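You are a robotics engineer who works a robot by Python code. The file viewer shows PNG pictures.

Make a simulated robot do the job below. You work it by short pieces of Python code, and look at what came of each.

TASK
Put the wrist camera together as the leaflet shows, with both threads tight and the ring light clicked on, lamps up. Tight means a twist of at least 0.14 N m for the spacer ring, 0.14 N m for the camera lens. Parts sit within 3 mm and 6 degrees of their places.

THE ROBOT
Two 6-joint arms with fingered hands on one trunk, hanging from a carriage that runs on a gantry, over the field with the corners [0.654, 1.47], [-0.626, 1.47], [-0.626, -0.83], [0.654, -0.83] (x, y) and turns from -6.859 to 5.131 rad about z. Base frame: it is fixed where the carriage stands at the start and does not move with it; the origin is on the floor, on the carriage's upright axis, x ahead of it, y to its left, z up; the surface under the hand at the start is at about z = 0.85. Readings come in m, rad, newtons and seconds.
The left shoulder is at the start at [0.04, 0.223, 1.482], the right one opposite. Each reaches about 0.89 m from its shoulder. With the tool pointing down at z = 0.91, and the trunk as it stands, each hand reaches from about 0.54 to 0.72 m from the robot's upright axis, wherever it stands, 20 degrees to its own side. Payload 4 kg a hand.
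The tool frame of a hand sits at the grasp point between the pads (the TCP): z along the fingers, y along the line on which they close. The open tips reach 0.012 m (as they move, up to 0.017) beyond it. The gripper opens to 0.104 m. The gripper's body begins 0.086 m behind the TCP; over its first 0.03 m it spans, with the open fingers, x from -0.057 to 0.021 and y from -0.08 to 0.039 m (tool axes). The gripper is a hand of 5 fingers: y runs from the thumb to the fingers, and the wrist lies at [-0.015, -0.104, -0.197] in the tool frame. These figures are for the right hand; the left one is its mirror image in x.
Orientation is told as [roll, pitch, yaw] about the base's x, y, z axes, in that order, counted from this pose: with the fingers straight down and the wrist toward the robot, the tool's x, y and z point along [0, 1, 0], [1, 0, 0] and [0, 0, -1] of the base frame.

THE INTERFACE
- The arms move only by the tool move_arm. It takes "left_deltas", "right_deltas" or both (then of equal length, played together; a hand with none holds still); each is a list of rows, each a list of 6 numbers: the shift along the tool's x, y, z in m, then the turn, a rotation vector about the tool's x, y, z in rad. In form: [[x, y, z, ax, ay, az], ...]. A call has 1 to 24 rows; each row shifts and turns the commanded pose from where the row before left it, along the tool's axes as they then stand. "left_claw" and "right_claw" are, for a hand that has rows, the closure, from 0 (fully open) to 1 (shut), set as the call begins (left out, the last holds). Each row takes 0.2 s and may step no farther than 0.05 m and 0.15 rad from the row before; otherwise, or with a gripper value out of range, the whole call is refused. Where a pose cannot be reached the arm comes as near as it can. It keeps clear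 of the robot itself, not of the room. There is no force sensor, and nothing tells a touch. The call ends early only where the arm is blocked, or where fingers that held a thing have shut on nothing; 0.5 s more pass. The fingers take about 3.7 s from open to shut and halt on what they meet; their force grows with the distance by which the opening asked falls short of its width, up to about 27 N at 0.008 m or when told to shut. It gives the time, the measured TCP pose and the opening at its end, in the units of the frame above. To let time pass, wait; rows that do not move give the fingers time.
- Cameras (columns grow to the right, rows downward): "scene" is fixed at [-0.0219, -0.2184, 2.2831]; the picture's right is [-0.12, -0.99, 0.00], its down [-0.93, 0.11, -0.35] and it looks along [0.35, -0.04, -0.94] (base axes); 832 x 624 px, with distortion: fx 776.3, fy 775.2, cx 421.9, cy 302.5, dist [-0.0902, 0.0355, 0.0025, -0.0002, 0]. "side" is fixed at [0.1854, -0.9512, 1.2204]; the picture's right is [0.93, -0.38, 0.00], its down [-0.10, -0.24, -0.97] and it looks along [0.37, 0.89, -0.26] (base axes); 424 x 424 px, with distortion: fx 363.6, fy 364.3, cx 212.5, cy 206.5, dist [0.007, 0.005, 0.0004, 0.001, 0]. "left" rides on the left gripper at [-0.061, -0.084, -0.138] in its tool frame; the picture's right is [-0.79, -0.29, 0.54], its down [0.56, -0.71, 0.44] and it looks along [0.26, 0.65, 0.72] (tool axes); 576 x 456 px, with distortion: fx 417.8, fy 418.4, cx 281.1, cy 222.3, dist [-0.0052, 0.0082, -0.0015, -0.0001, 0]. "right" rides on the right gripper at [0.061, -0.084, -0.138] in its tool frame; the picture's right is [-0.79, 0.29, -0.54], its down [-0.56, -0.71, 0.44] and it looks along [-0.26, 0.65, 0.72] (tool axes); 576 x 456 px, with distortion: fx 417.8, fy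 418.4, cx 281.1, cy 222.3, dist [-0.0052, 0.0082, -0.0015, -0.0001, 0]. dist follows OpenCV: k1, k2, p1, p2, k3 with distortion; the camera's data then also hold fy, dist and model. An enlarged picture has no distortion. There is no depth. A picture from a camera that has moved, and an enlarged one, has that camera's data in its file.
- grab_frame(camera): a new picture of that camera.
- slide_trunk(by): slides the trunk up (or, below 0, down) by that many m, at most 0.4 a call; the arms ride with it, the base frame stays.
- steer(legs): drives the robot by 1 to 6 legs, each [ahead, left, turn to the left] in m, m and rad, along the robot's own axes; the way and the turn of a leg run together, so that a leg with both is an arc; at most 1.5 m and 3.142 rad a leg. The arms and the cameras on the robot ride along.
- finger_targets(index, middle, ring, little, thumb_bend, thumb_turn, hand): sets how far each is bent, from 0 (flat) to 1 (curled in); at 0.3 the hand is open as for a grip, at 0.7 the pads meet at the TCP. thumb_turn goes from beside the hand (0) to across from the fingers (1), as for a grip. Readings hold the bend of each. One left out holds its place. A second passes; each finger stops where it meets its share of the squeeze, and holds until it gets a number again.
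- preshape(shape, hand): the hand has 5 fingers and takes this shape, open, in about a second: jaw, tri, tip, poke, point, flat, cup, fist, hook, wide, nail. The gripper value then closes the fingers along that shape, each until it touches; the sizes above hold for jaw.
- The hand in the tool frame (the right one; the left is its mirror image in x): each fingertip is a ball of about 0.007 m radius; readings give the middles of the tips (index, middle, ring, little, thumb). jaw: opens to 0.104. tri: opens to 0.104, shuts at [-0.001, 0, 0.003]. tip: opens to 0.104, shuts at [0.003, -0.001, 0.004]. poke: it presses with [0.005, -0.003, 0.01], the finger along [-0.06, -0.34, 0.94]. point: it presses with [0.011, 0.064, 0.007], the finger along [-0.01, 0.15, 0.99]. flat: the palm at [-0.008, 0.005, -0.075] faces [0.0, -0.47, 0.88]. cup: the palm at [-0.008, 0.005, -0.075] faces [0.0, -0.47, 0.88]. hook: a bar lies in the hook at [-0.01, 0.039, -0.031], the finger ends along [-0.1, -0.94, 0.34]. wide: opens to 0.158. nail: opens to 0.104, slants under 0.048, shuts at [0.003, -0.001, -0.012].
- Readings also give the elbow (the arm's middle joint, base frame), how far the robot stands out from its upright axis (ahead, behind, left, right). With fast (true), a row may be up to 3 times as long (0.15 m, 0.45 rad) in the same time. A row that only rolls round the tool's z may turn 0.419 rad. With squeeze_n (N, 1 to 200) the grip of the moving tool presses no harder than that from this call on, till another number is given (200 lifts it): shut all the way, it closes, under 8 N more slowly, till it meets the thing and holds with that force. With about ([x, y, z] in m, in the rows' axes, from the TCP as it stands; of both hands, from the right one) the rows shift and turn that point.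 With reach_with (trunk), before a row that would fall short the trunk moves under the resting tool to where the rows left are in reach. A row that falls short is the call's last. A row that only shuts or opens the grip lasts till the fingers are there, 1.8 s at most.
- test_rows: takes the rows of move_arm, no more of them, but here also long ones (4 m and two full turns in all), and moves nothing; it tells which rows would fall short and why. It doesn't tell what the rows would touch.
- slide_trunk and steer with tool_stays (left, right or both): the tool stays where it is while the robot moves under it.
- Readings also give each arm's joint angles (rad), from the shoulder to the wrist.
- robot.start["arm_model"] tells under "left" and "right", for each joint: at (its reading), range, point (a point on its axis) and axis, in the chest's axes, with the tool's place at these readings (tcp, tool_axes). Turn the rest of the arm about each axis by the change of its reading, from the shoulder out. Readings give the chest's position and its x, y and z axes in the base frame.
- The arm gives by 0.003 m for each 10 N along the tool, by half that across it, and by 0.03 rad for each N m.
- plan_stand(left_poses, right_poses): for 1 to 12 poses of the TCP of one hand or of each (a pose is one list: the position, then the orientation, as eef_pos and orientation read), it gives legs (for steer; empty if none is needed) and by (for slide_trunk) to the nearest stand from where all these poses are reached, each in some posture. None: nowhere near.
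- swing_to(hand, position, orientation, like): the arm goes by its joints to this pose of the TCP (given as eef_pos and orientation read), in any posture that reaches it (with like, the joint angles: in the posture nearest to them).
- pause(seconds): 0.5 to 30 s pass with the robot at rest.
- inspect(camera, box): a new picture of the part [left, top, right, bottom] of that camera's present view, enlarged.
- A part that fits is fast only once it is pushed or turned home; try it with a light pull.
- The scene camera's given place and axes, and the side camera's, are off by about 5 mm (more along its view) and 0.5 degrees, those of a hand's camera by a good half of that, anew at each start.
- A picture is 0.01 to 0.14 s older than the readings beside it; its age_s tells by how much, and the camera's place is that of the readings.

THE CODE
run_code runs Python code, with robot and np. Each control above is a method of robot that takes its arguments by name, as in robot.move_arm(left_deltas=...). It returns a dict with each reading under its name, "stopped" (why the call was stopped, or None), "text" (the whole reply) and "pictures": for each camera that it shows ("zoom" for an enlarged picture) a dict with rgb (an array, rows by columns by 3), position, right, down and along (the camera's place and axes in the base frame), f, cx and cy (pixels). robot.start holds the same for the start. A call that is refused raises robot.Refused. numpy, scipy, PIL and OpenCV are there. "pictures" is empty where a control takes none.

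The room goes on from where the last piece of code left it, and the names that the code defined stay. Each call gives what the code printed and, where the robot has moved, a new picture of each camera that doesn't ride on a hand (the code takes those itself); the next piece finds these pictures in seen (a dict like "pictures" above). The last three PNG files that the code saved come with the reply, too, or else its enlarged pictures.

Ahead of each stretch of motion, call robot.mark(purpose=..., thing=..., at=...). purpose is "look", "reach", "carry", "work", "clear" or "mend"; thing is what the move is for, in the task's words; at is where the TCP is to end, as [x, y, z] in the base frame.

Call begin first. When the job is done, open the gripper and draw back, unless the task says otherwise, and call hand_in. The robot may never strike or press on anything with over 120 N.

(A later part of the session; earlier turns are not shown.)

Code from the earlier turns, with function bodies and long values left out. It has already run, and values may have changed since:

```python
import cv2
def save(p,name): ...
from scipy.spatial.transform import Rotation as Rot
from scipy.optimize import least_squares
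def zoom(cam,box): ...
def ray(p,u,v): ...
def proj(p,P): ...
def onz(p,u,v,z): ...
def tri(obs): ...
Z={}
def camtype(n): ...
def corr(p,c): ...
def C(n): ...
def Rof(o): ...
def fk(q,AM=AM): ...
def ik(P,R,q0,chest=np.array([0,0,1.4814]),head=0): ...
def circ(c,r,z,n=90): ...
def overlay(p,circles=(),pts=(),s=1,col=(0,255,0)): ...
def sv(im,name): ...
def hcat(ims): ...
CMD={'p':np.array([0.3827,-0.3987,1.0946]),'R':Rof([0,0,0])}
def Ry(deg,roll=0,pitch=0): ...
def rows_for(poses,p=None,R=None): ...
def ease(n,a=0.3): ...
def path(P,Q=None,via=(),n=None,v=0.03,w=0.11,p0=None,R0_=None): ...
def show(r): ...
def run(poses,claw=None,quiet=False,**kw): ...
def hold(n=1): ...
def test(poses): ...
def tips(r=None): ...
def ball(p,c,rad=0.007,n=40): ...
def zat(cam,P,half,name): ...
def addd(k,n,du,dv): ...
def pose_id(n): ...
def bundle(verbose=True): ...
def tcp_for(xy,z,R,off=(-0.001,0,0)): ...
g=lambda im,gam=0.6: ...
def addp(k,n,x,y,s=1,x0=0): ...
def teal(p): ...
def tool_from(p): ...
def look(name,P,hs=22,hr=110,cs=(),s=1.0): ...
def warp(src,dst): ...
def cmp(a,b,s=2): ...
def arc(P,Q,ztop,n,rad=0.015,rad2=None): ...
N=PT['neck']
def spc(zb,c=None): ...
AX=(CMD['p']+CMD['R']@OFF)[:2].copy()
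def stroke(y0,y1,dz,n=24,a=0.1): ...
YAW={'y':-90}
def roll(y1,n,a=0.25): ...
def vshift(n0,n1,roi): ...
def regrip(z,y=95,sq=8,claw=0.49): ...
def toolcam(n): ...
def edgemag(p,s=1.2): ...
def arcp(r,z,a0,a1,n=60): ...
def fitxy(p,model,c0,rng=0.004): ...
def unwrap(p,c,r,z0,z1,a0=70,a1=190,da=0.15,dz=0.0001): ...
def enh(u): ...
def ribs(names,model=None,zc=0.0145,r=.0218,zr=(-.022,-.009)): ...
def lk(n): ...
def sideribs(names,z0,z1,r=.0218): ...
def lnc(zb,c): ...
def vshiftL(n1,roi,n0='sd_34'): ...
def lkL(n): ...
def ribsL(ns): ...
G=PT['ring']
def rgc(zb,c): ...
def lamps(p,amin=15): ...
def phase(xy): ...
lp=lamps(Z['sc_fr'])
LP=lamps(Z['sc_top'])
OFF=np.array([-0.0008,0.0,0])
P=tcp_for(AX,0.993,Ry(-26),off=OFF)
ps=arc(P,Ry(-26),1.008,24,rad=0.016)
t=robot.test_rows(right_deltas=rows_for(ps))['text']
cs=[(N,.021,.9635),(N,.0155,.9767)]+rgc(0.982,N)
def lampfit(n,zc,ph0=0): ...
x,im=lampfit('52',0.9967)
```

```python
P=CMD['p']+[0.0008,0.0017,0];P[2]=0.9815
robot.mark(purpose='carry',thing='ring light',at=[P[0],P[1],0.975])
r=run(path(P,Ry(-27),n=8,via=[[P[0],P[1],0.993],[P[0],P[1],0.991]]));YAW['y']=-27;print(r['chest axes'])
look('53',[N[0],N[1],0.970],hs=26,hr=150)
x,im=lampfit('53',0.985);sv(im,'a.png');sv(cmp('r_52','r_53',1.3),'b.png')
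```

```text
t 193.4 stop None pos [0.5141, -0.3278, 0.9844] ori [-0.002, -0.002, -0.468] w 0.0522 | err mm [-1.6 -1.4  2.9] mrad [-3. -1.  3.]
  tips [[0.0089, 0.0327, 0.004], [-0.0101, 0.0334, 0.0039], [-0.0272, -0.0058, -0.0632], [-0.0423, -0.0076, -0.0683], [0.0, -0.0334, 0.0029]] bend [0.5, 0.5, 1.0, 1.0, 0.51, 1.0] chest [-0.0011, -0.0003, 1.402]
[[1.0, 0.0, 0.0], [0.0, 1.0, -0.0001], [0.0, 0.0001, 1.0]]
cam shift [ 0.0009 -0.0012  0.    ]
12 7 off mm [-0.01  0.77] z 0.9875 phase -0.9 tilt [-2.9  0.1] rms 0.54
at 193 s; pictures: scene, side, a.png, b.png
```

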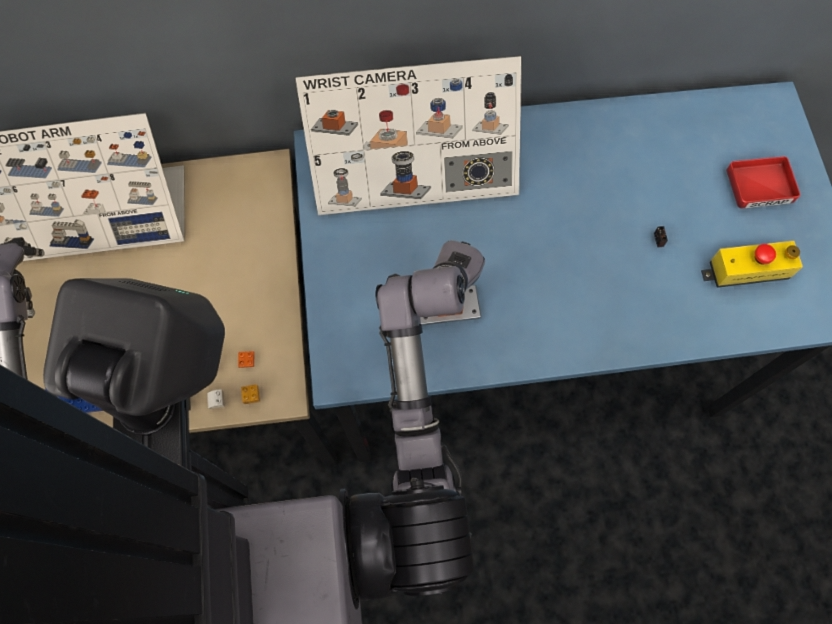

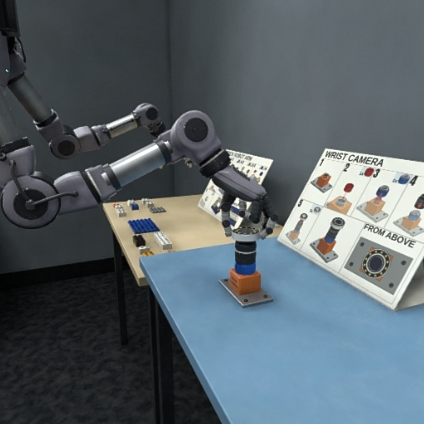

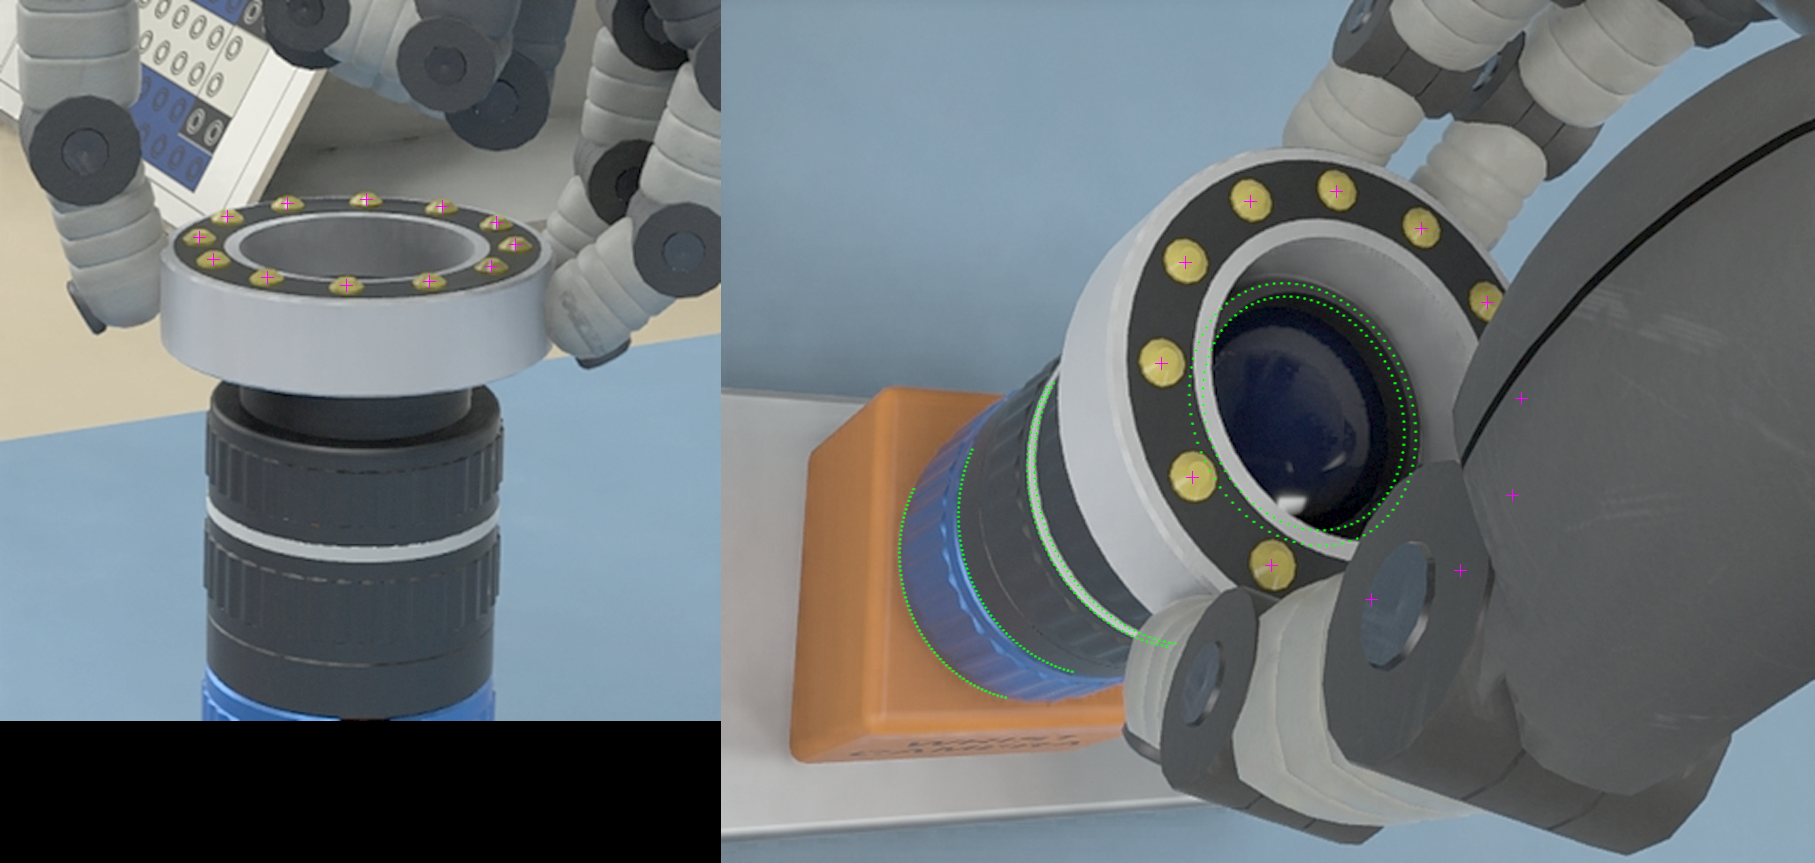

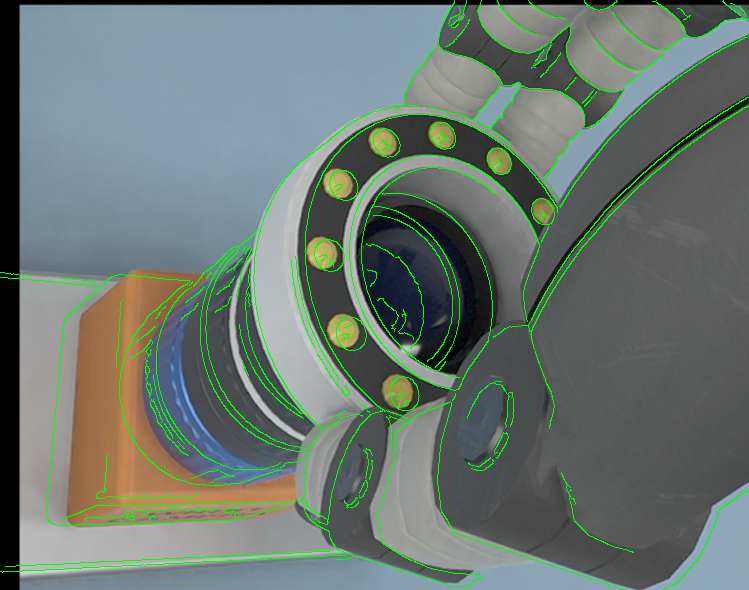

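```python
P=CMD['p']+[-0.0001,-0.0005,0];P[2]=0.9755
robot.mark(purpose='work',thing='ring light',at=P.tolist())
r=run(path(P,n=6,via=[[P[0],P[1],0.9805]]),claw=1.0,squeeze_n=7);print(r['chest axes'])
look('54',[N[0],N[1],0.966],hs=26,hr=150)
x,im=lampfit('54',0.982);sv(im,'a.png');sv(cmp('r_53','r_54',1.3),'b.png')
```

```text
t 194.7 stop None pos [0.5148, -0.3265, 0.9791] ori [-0.002, -0.002, -0.47] w 0.0511 | err mm [-0.8  0.4  3.6] mrad [-3. -1.  1.]
  tips [[0.008, 0.0321, 0.0035], [-0.0094, 0.0336, 0.0038], [-0.0278, -0.0037, -0.0645], [-0.043, -0.0073, -0.0701], [-0.0008, -0.0341, 0.003]] bend [0.51, 0.5, 1.0, 1.0, 0.51, 1.0] chest [-0.0011, -0.0004, 1.402]
[[1.0, -0.0001, 0.0001], [0.0001, 1.0, -0.0002], [-0.0001, 0.0002, 1.0]]
cam shift [ 0.0009 -0.0007  0.    ]
12 8 off mm [0.02 0.59] z 0.9835 phase -0.1 tilt [-1.9  0.9] rms 0.45
at 195 s; pictures: scene, side, a.png, b.png
```

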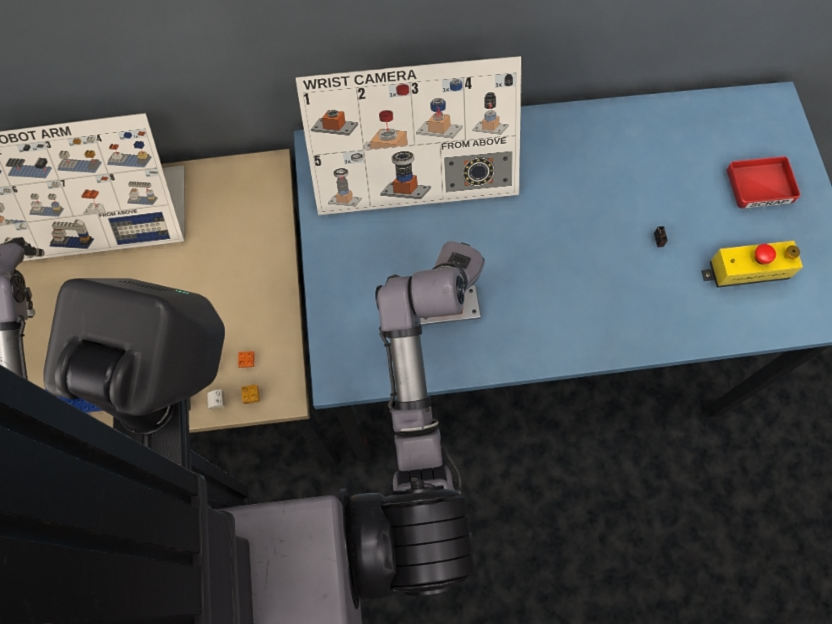

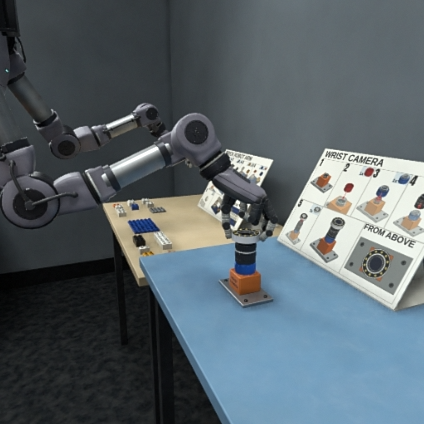

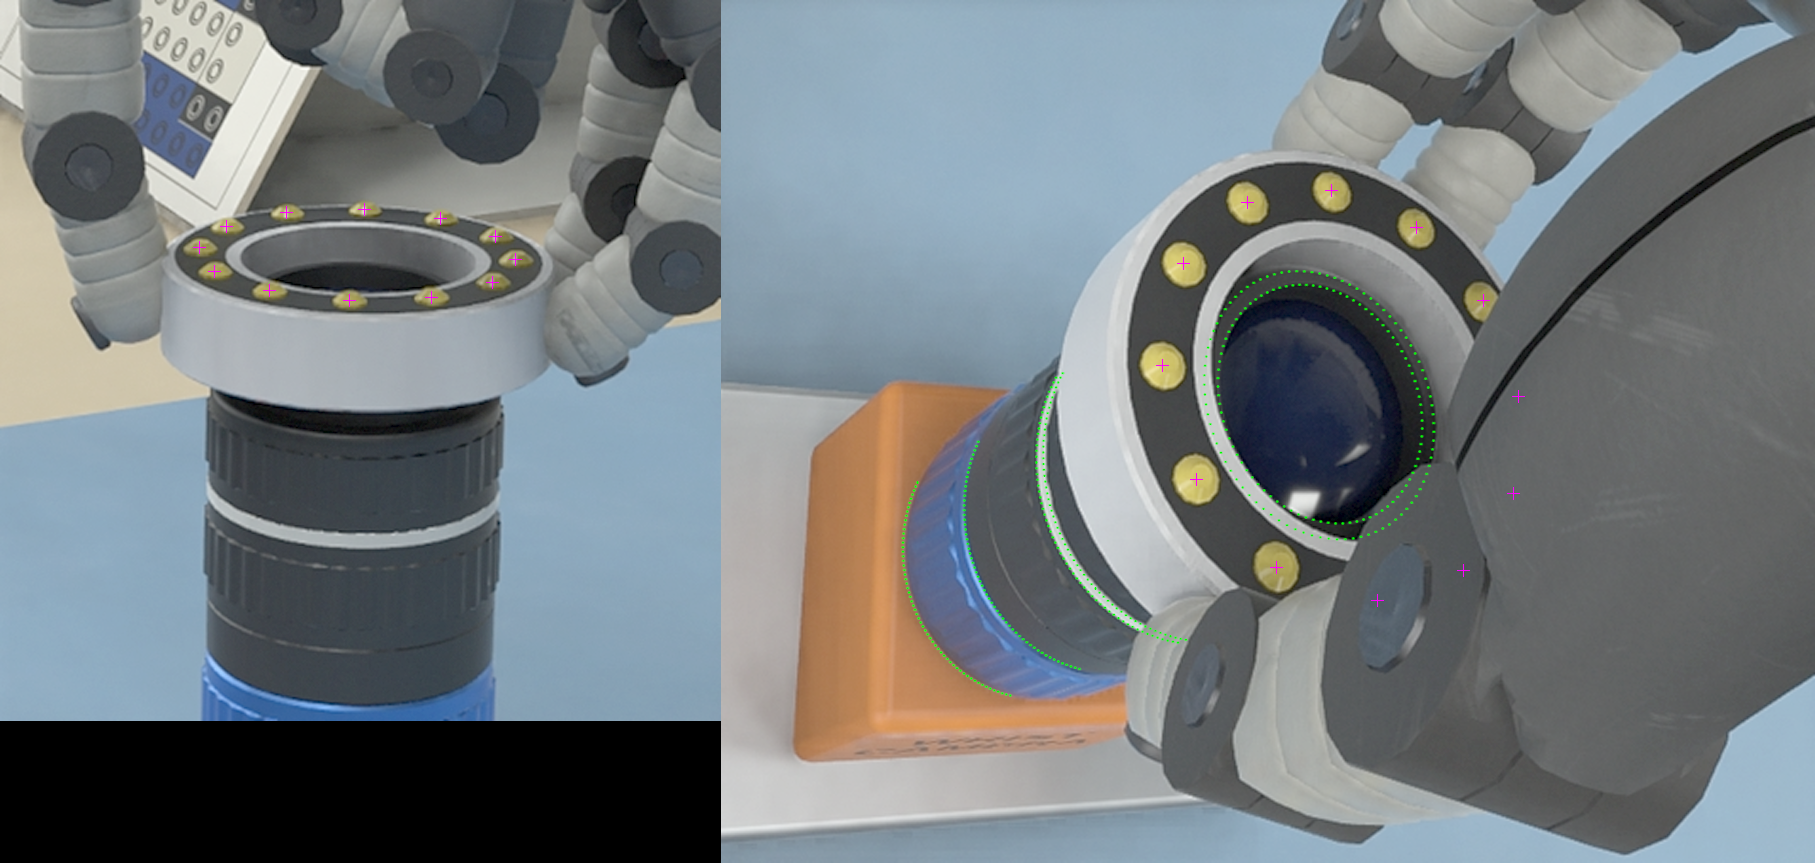

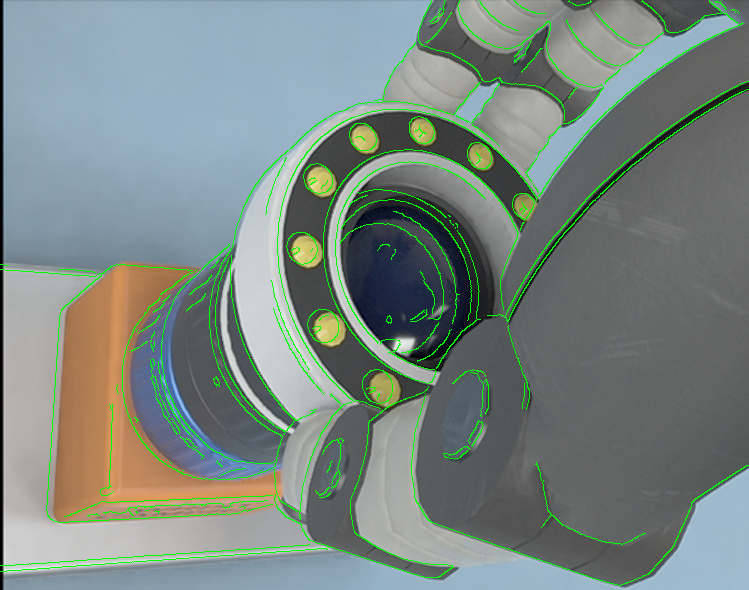

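```python
P=CMD['p']+[-0.0001,-0.0003,0];P[2]=0.9685
robot.mark(purpose='work',thing='ring light',at=P.tolist())
r=run(hold(1)+path(P,n=7),claw=1.0,squeeze_n=17);print(r['chest axes'])
look('55',[N[0],N[1],0.966],hs=26,hr=150)
x,im=lampfit('55',0.980);sv(im,'a.png');sv(cmp('r_54','r_55',1.3),'b.png')
```

```text
t 196.5 stop None pos [0.5157, -0.327, 0.9733] ori [-0.002, -0.003, -0.468] w 0.0485 | err mm [0.2 0.2 4.8] mrad [-3. -2.  3.]
  tips [[0.0082, 0.0311, 0.0041], [-0.0094, 0.0336, 0.0038], [-0.0278, -0.0037, -0.0645], [-0.043, -0.0073, -0.0701], [0.0, -0.0334, 0.0032]] bend [0.51, 0.51, 1.0, 1.0, 0.52, 1.0] chest [-0.0009, -0.0004, 1.4019]
[[1.0, 0.0, 0.0002], [0.0, 1.0, -0.0002], [-0.0002, 0.0002, 1.0]]
cam shift [ 0.0007 -0.0001  0.    ]
12 7 off mm [-0.13  0.33] z 0.9788 phase -0.0 tilt [-1.9  1.1] rms 0.81
at 197 s; pictures: scene, side, a.png, b.png
```

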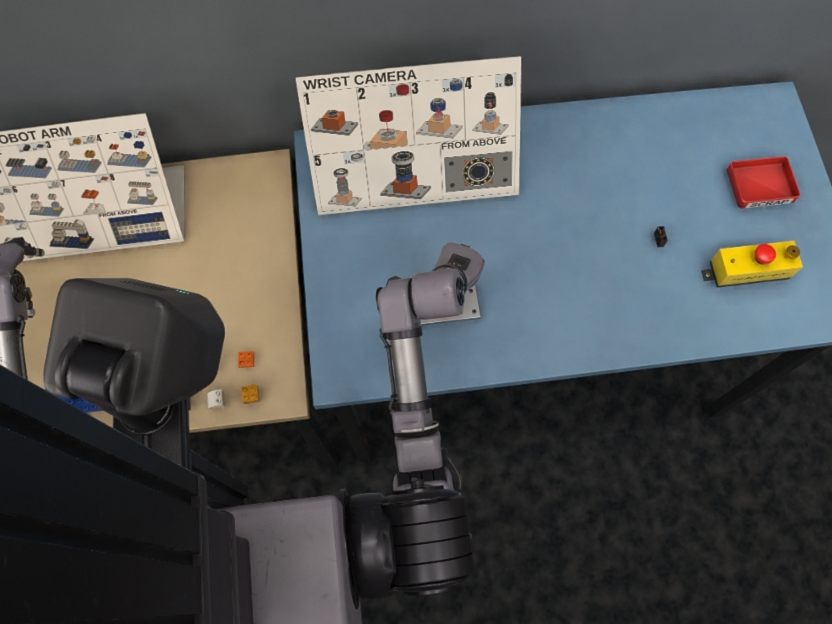

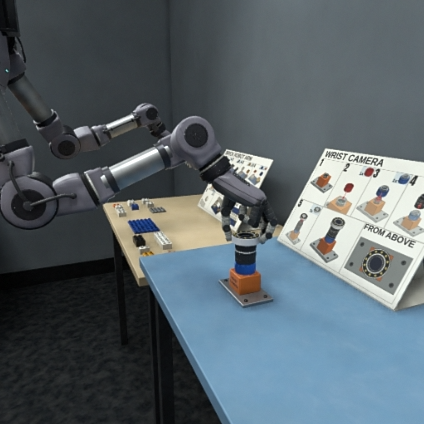

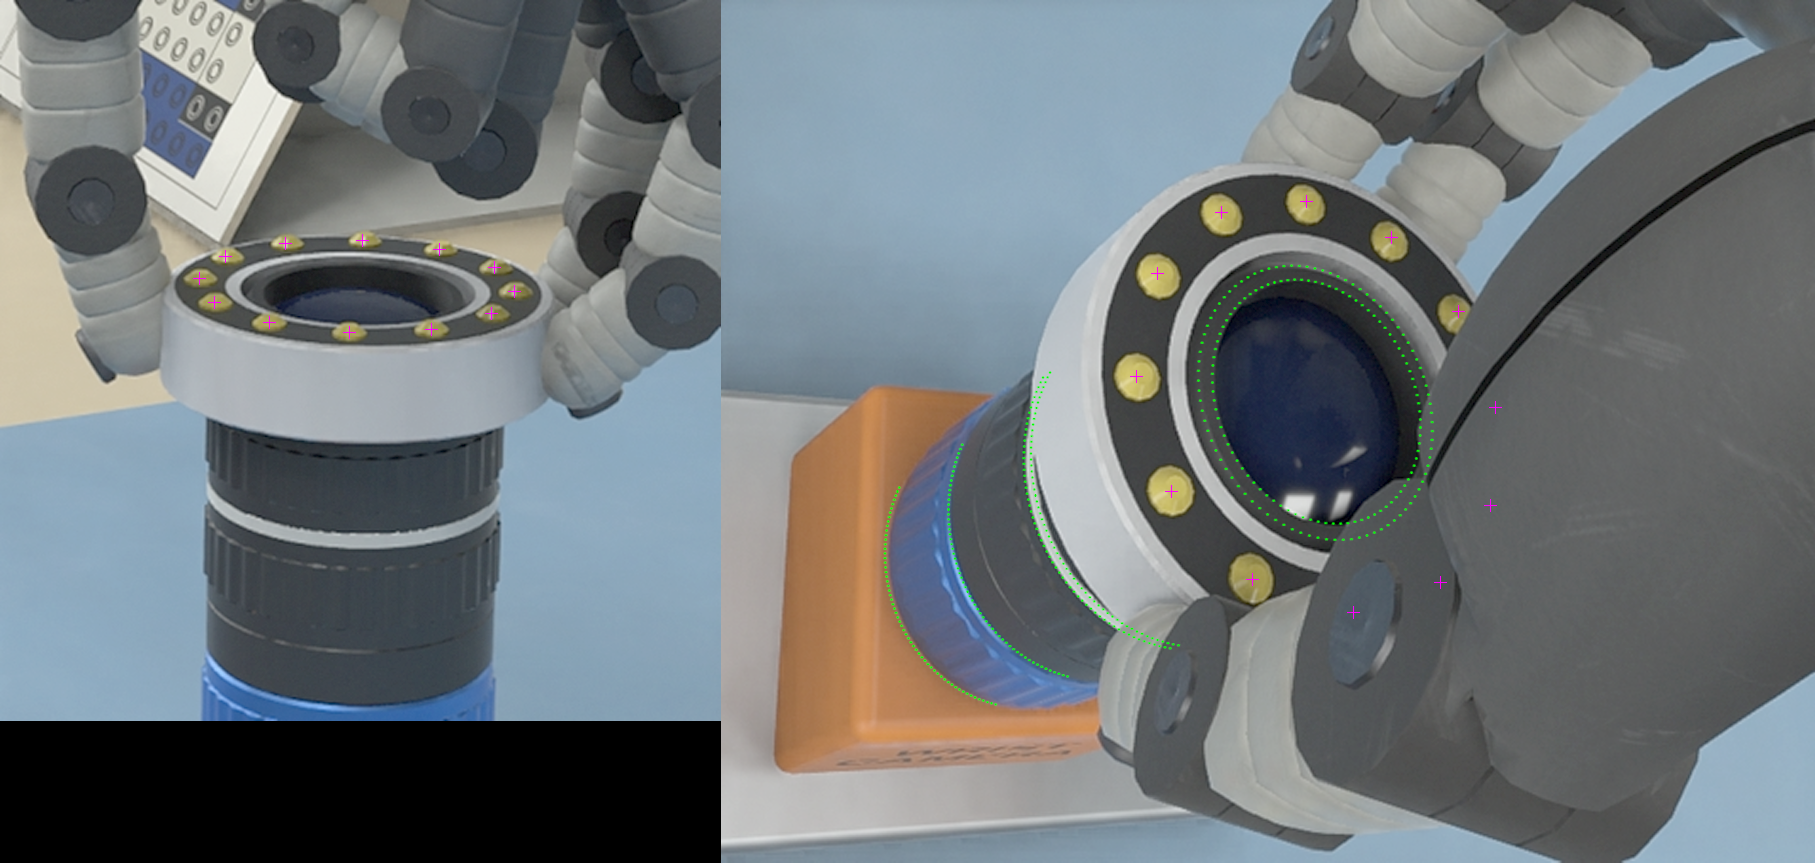

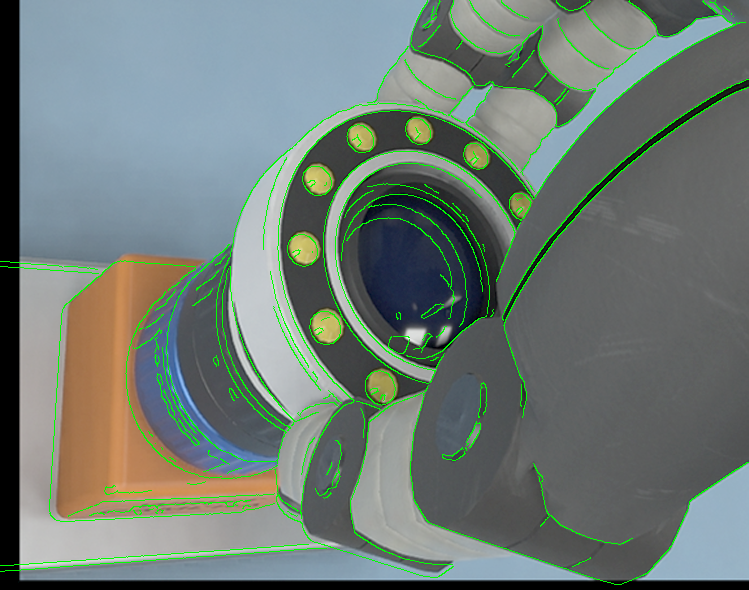

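```python
P=CMD['p']+[0,0,-0.004]
robot.mark(purpose='work',thing='ring light',at=P.tolist())
r=run(path(P,n=5));print(r['chest axes'])
look('56',[N[0],N[1],0.966],hs=26,hr=150)
x,im=lampfit('56',0.978);sv(im,'a.png');sv(cmp('r_55','r_56',1.3),'b.png')
```

```text
t 197.6 stop None pos [0.516, -0.3271, 0.9728] ori [0.0, -0.003, -0.468] w 0.0483 | err mm [0.5 0.1 8.3] mrad [-1. -3.  3.]
  tips [[0.0082, 0.0311, 0.0041], [-0.0099, 0.0315, 0.0044], [-0.0278, -0.0037, -0.0645], [-0.043, -0.0073, -0.0701], [0.0, -0.0334, 0.0032]] bend [0.51, 0.51, 1.0, 1.0, 0.51, 1.0] chest [-0.0008, -0.0002, 1.402]
[[1.0, 0.0001, 0.0003], [-0.0001, 1.0, -0.0001], [-0.0003, 0.0001, 1.0]]
cam shift [ 0.0001 -0.0013  0.    ]
12 7 off mm [-0.17 -0.06] z 0.978 phase -0.2 tilt [0.1 0.1] rms 0.56
at 198 s; pictures: scene, side, a.png, b.png
```

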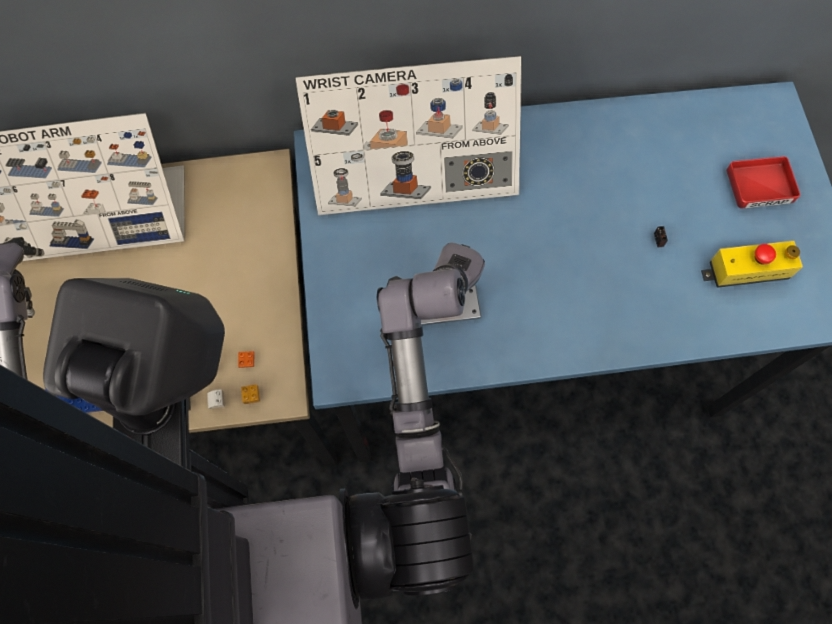

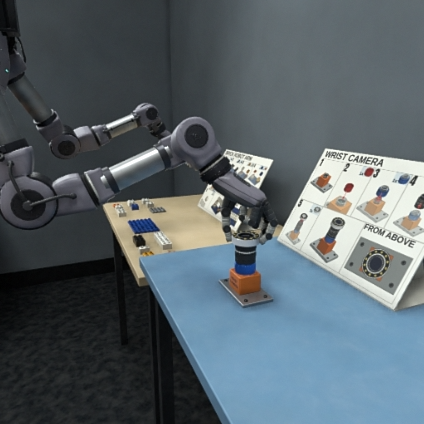

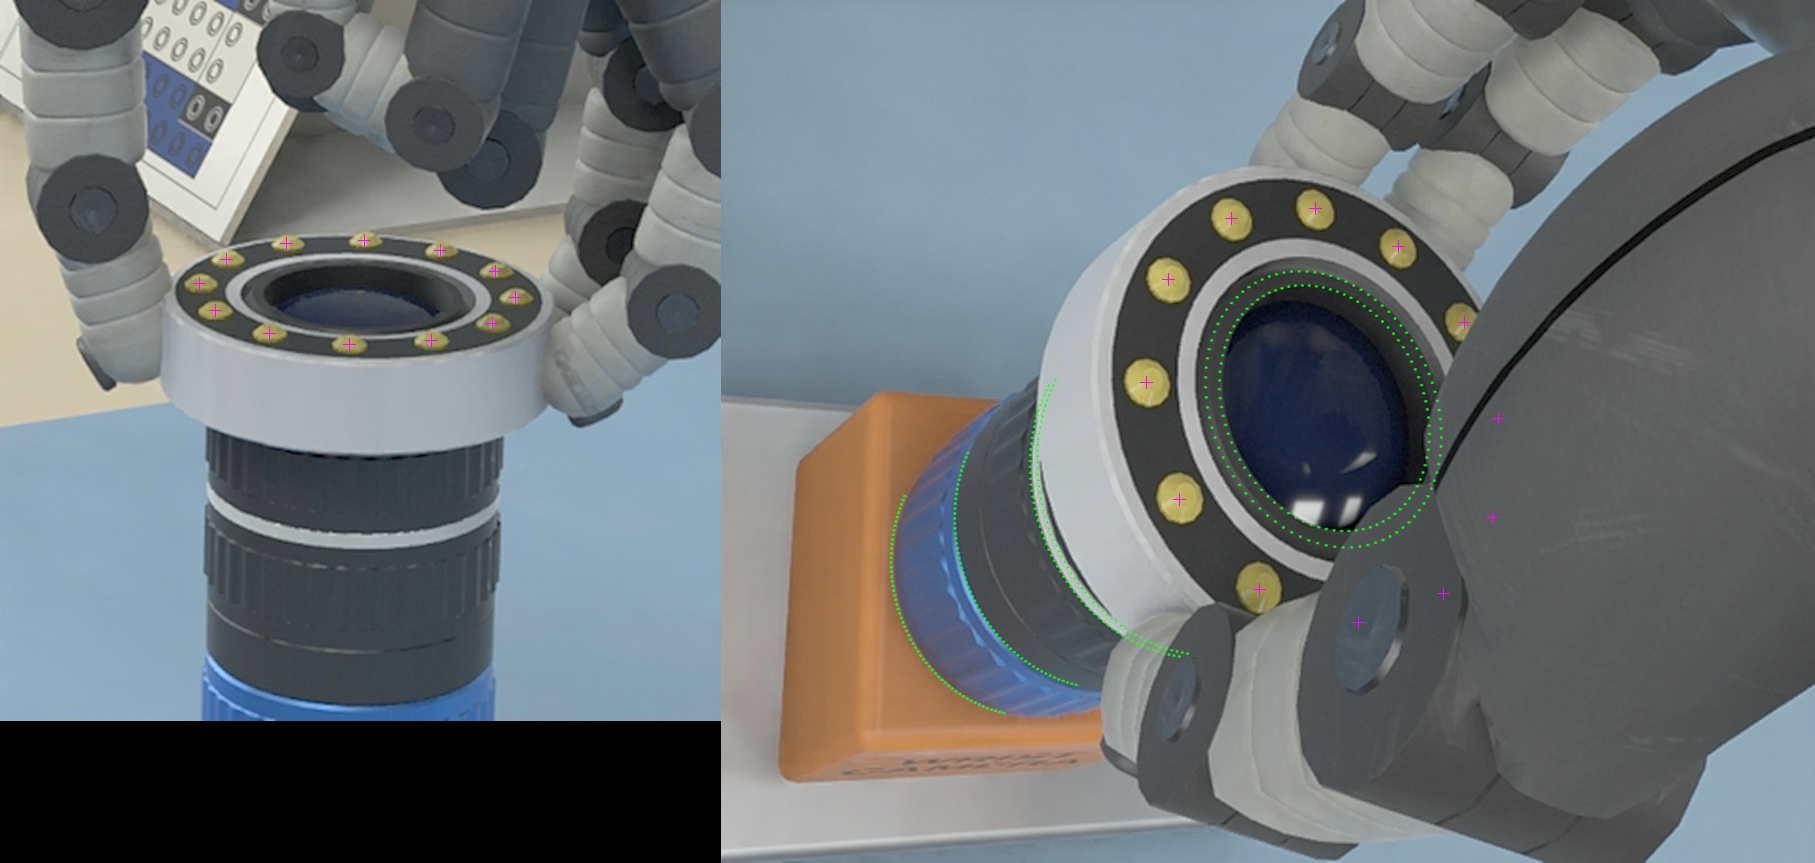

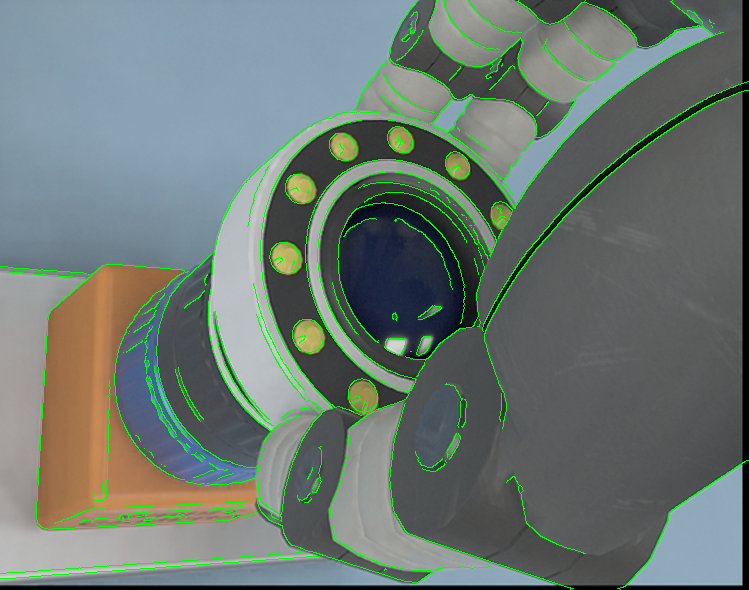

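```python
P=CMD['p'].copy();P[2]=0.972
robot.mark(purpose='work',thing='ring light',at=[P[0],P[1],0.977])
r=run(path(P,n=3))
P=P.copy();P[2]=0.977
r=run(hold(1)+path(P,n=5),claw=1.0,squeeze_n=3);print(r['chest axes'])
look('57',[N[0],N[1],0.966],hs=26,hr=150)
x,im=lampfit('57',0.978);sv(im,'a.png');sv(cmp('sd_56','sd_57',2),'b.png')
```

```text
t 198.4 stop None pos [0.5149, -0.326, 0.9744] ori [0.0, -0.002, -0.468] w 0.0481 | err mm [-0.6  1.2  2.4] mrad [-1. -2.  3.]
  tips [[0.0082, 0.0311, 0.0041], [-0.0096, 0.0339, 0.0042], [-0.0278, -0.0037, -0.0645], [-0.043, -0.0073, -0.0701], [0.0, -0.0334, 0.0032]] bend [0.51, 0.5, 1.0, 1.0, 0.51, 1.0] chest [-0.0008, -0.0003, 1.4017]
t 199.9 stop None pos [0.5141, -0.3261, 0.9768] ori [-0.002, 0.0, -0.468] w 0.0517 | err mm [-1.4  1.1 -0.2] mrad [-2.  1.  3.]
  tips [[0.0089, 0.034, 0.0041], [-0.0096, 0.0348, 0.0051], [-0.0273, -0.0057, -0.0626], [-0.0418, -0.0079, -0.0683], [0.0, -0.0334, 0.0032]] bend [0.49, 0.48, 1.0, 1.0, 0.5, 1.0] chest [-0.0011, -0.0003, 1.4019]
[[1.0, -0.0001, 0.0], [0.0001, 1.0, -0.0001], [0.0, 0.0001, 1.0]]
cam shift [0.0003 0.0001 0.    ]
12 8 off mm [-0.42  0.01] z 0.9781 phase -0.2 tilt [ 0.1 -0.1] rms 0.4
at 200 s; pictures: scene, side, a.png, b.png
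```

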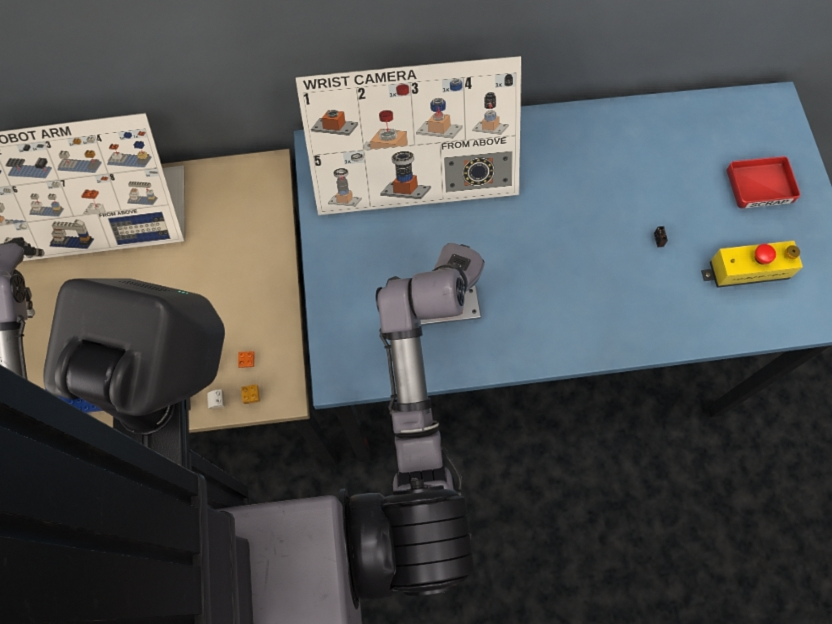

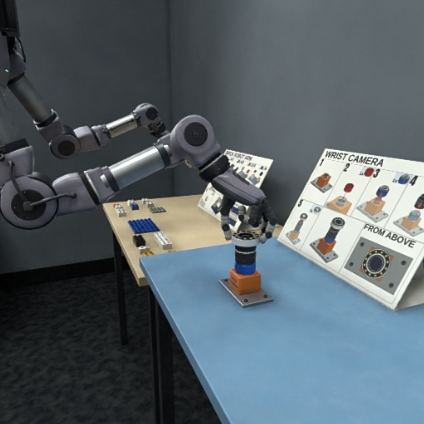

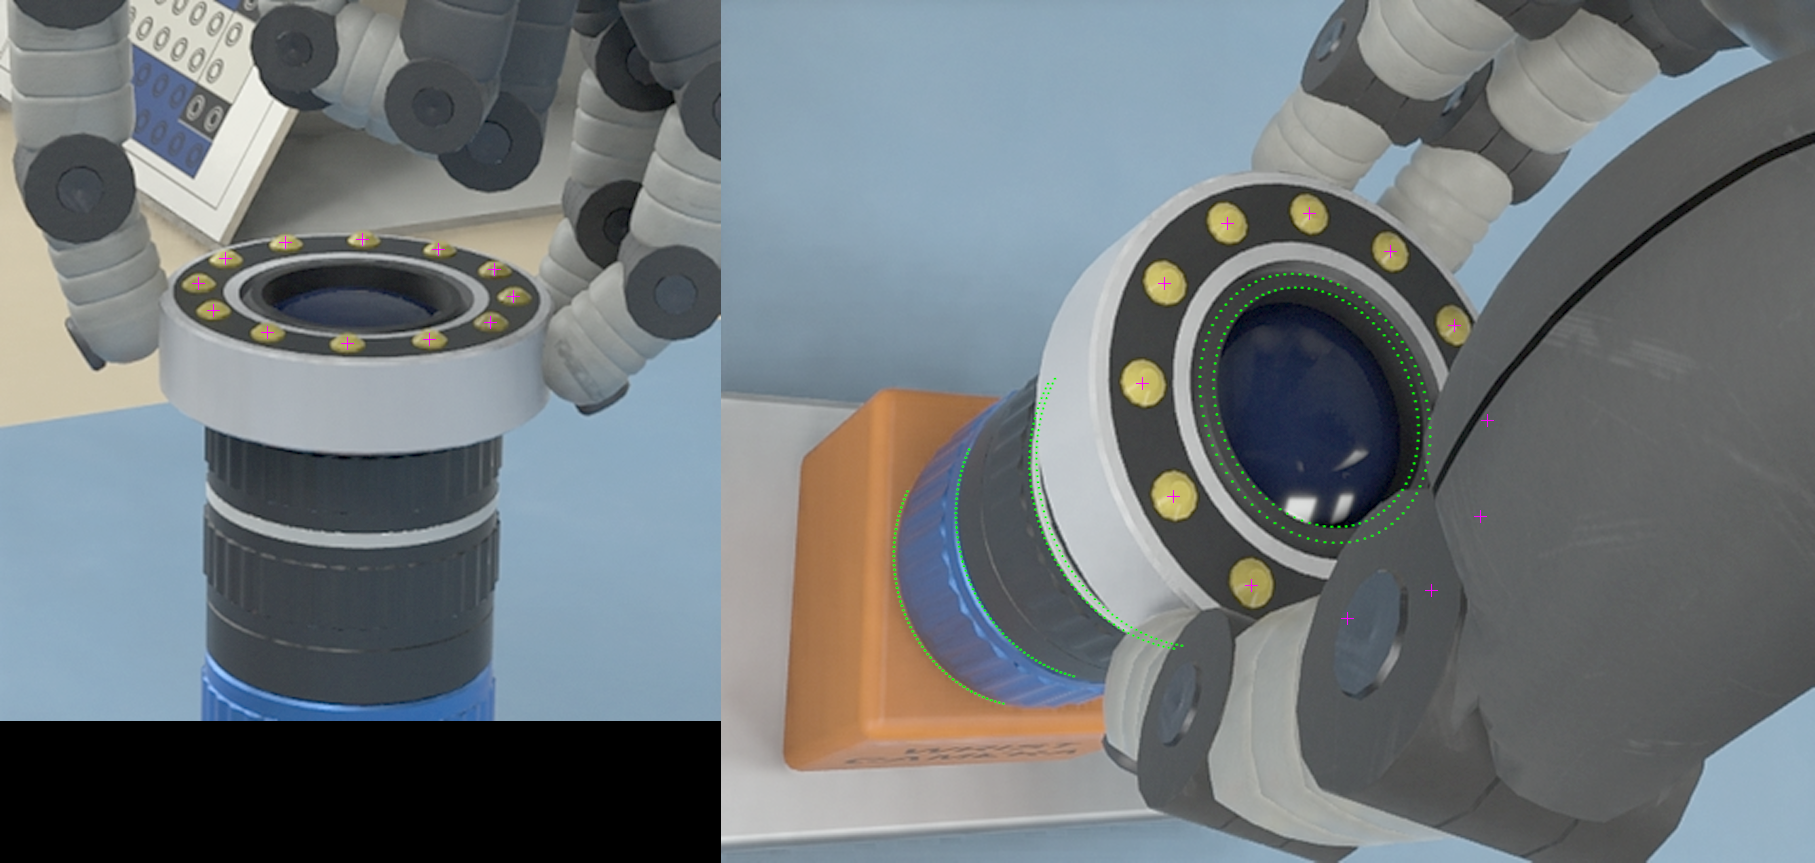

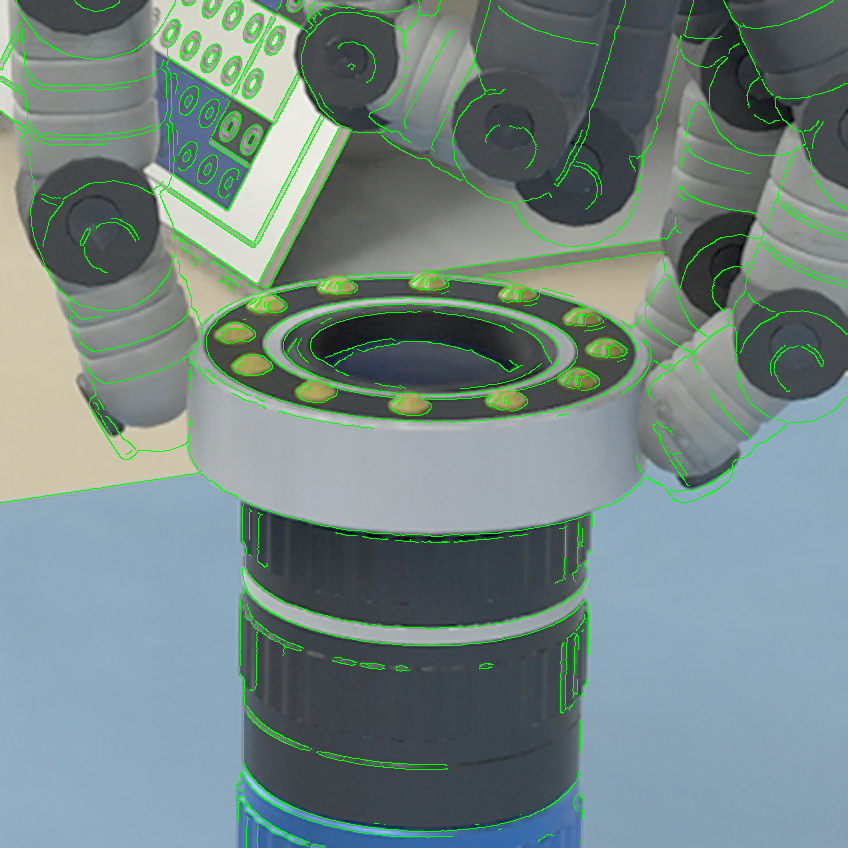

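```python
P=CMD['p']+[0,0,0.0025]
robot.mark(purpose='work',thing='ring light',at=P.tolist())
r=run(path(P,n=3));print(r['chest axes'])
look('58',[N[0],N[1],0.966],hs=26,hr=150)
x,im=lampfit('58',0.978);sv(cmp('sd_57','sd_58',2),'b.png')
```

```text
t 200.8 stop None pos [0.5152, -0.3269, 0.9799] ori [-0.002, 0.0, -0.468] w 0.0508 | err mm [-0.3  0.3  0.4] mrad [-2.  1.  3.]
  tips [[0.0092, 0.0326, 0.0055], [-0.0102, 0.0343, 0.0052], [-0.0263, -0.0065, -0.0613], [-0.0426, -0.0092, -0.0671], [0.0, -0.0334, 0.0032]] bend [0.5, 0.49, 0.99, 1.0, 0.5, 1.0] chest [-0.0012, -0.0001, 1.4019]
[[1.0, 0.0001, -0.0001], [-0.0001, 1.0, 0.0001], [0.0001, -0.0001, 1.0]]
cam shift [ 0.0008 -0.0002  0.    ]
12 8 off mm [-0.4  -0.02] z 0.9781 phase -0.3 tilt [ 0.2 -0. ] rms 0.32
at 201 s; pictures: scene, side, b.png
```

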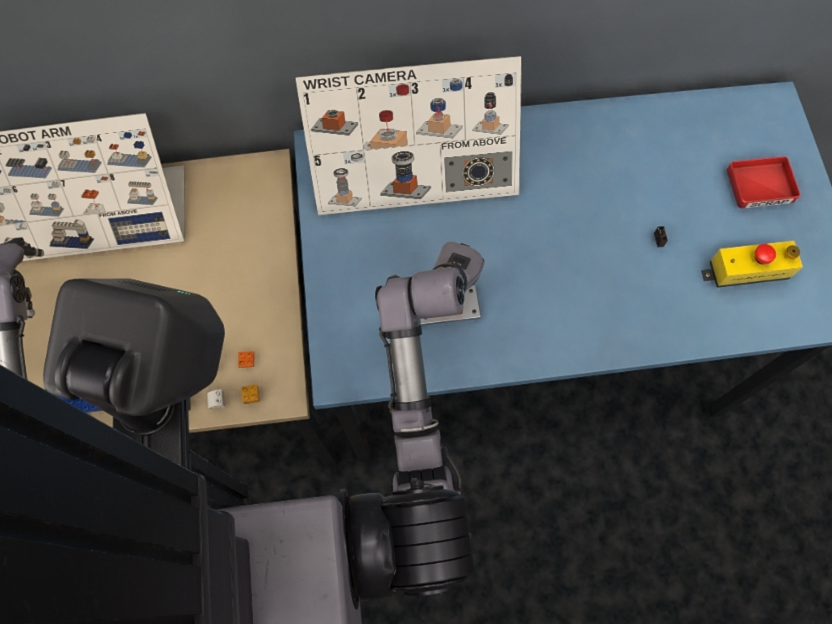

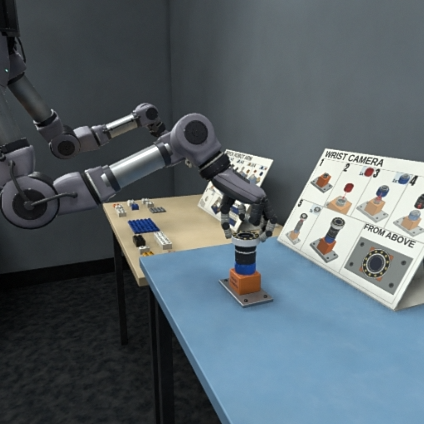

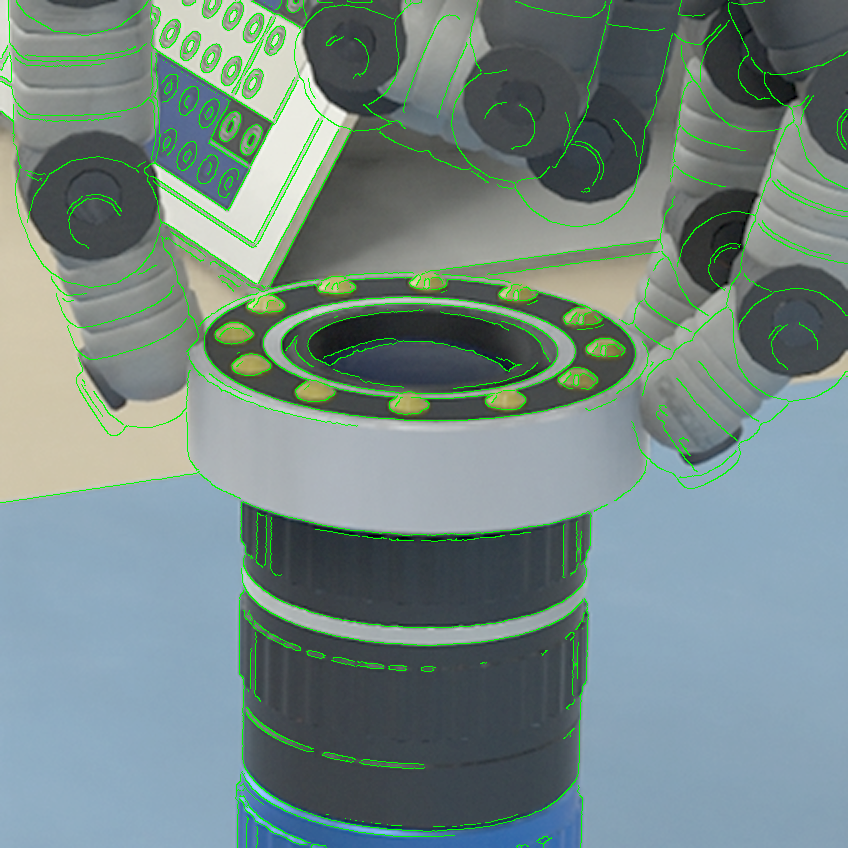

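```python
a=C('sd_49');la=lamps(a,40)
zs=np.arange(0.862,0.869,0.0001);e=[np.linalg.norm(np.mean([onz(a,u,v,z)[:2] for u,v in la],0)-G[:2]) for z in zs];print(len(la),'lamp z on table',zs[np.argmin(e)].round(4))
a=zat('side',[N[0],N[1],0.962],17,'sd_59')
b=C('sd_49s')
im1=overlay(a,[(N,.0287,.9637),(N,.0287,.9637+.0128)],s=2)
im2=overlay(b,[(N,.017,.9637),(N,.0203,.9637)],s=4)[150:998,450:1298]
sv(g(hcat([im1,im2]),0.5),'a.png')
zat('side',[N[0],N[1],0.93],18,'sd_59z');sv(sideribs(['sd_47z','sd_59z'],0.905,0.945),'b.png')
Z['sc_fin']=zoom('scene',[372,143,436,191]);save(Z['sc_fin'],'c.png')
```

```text
12 lamp z on table 0.8654
at 201 s; pictures: a.png, b.png, c.png
```

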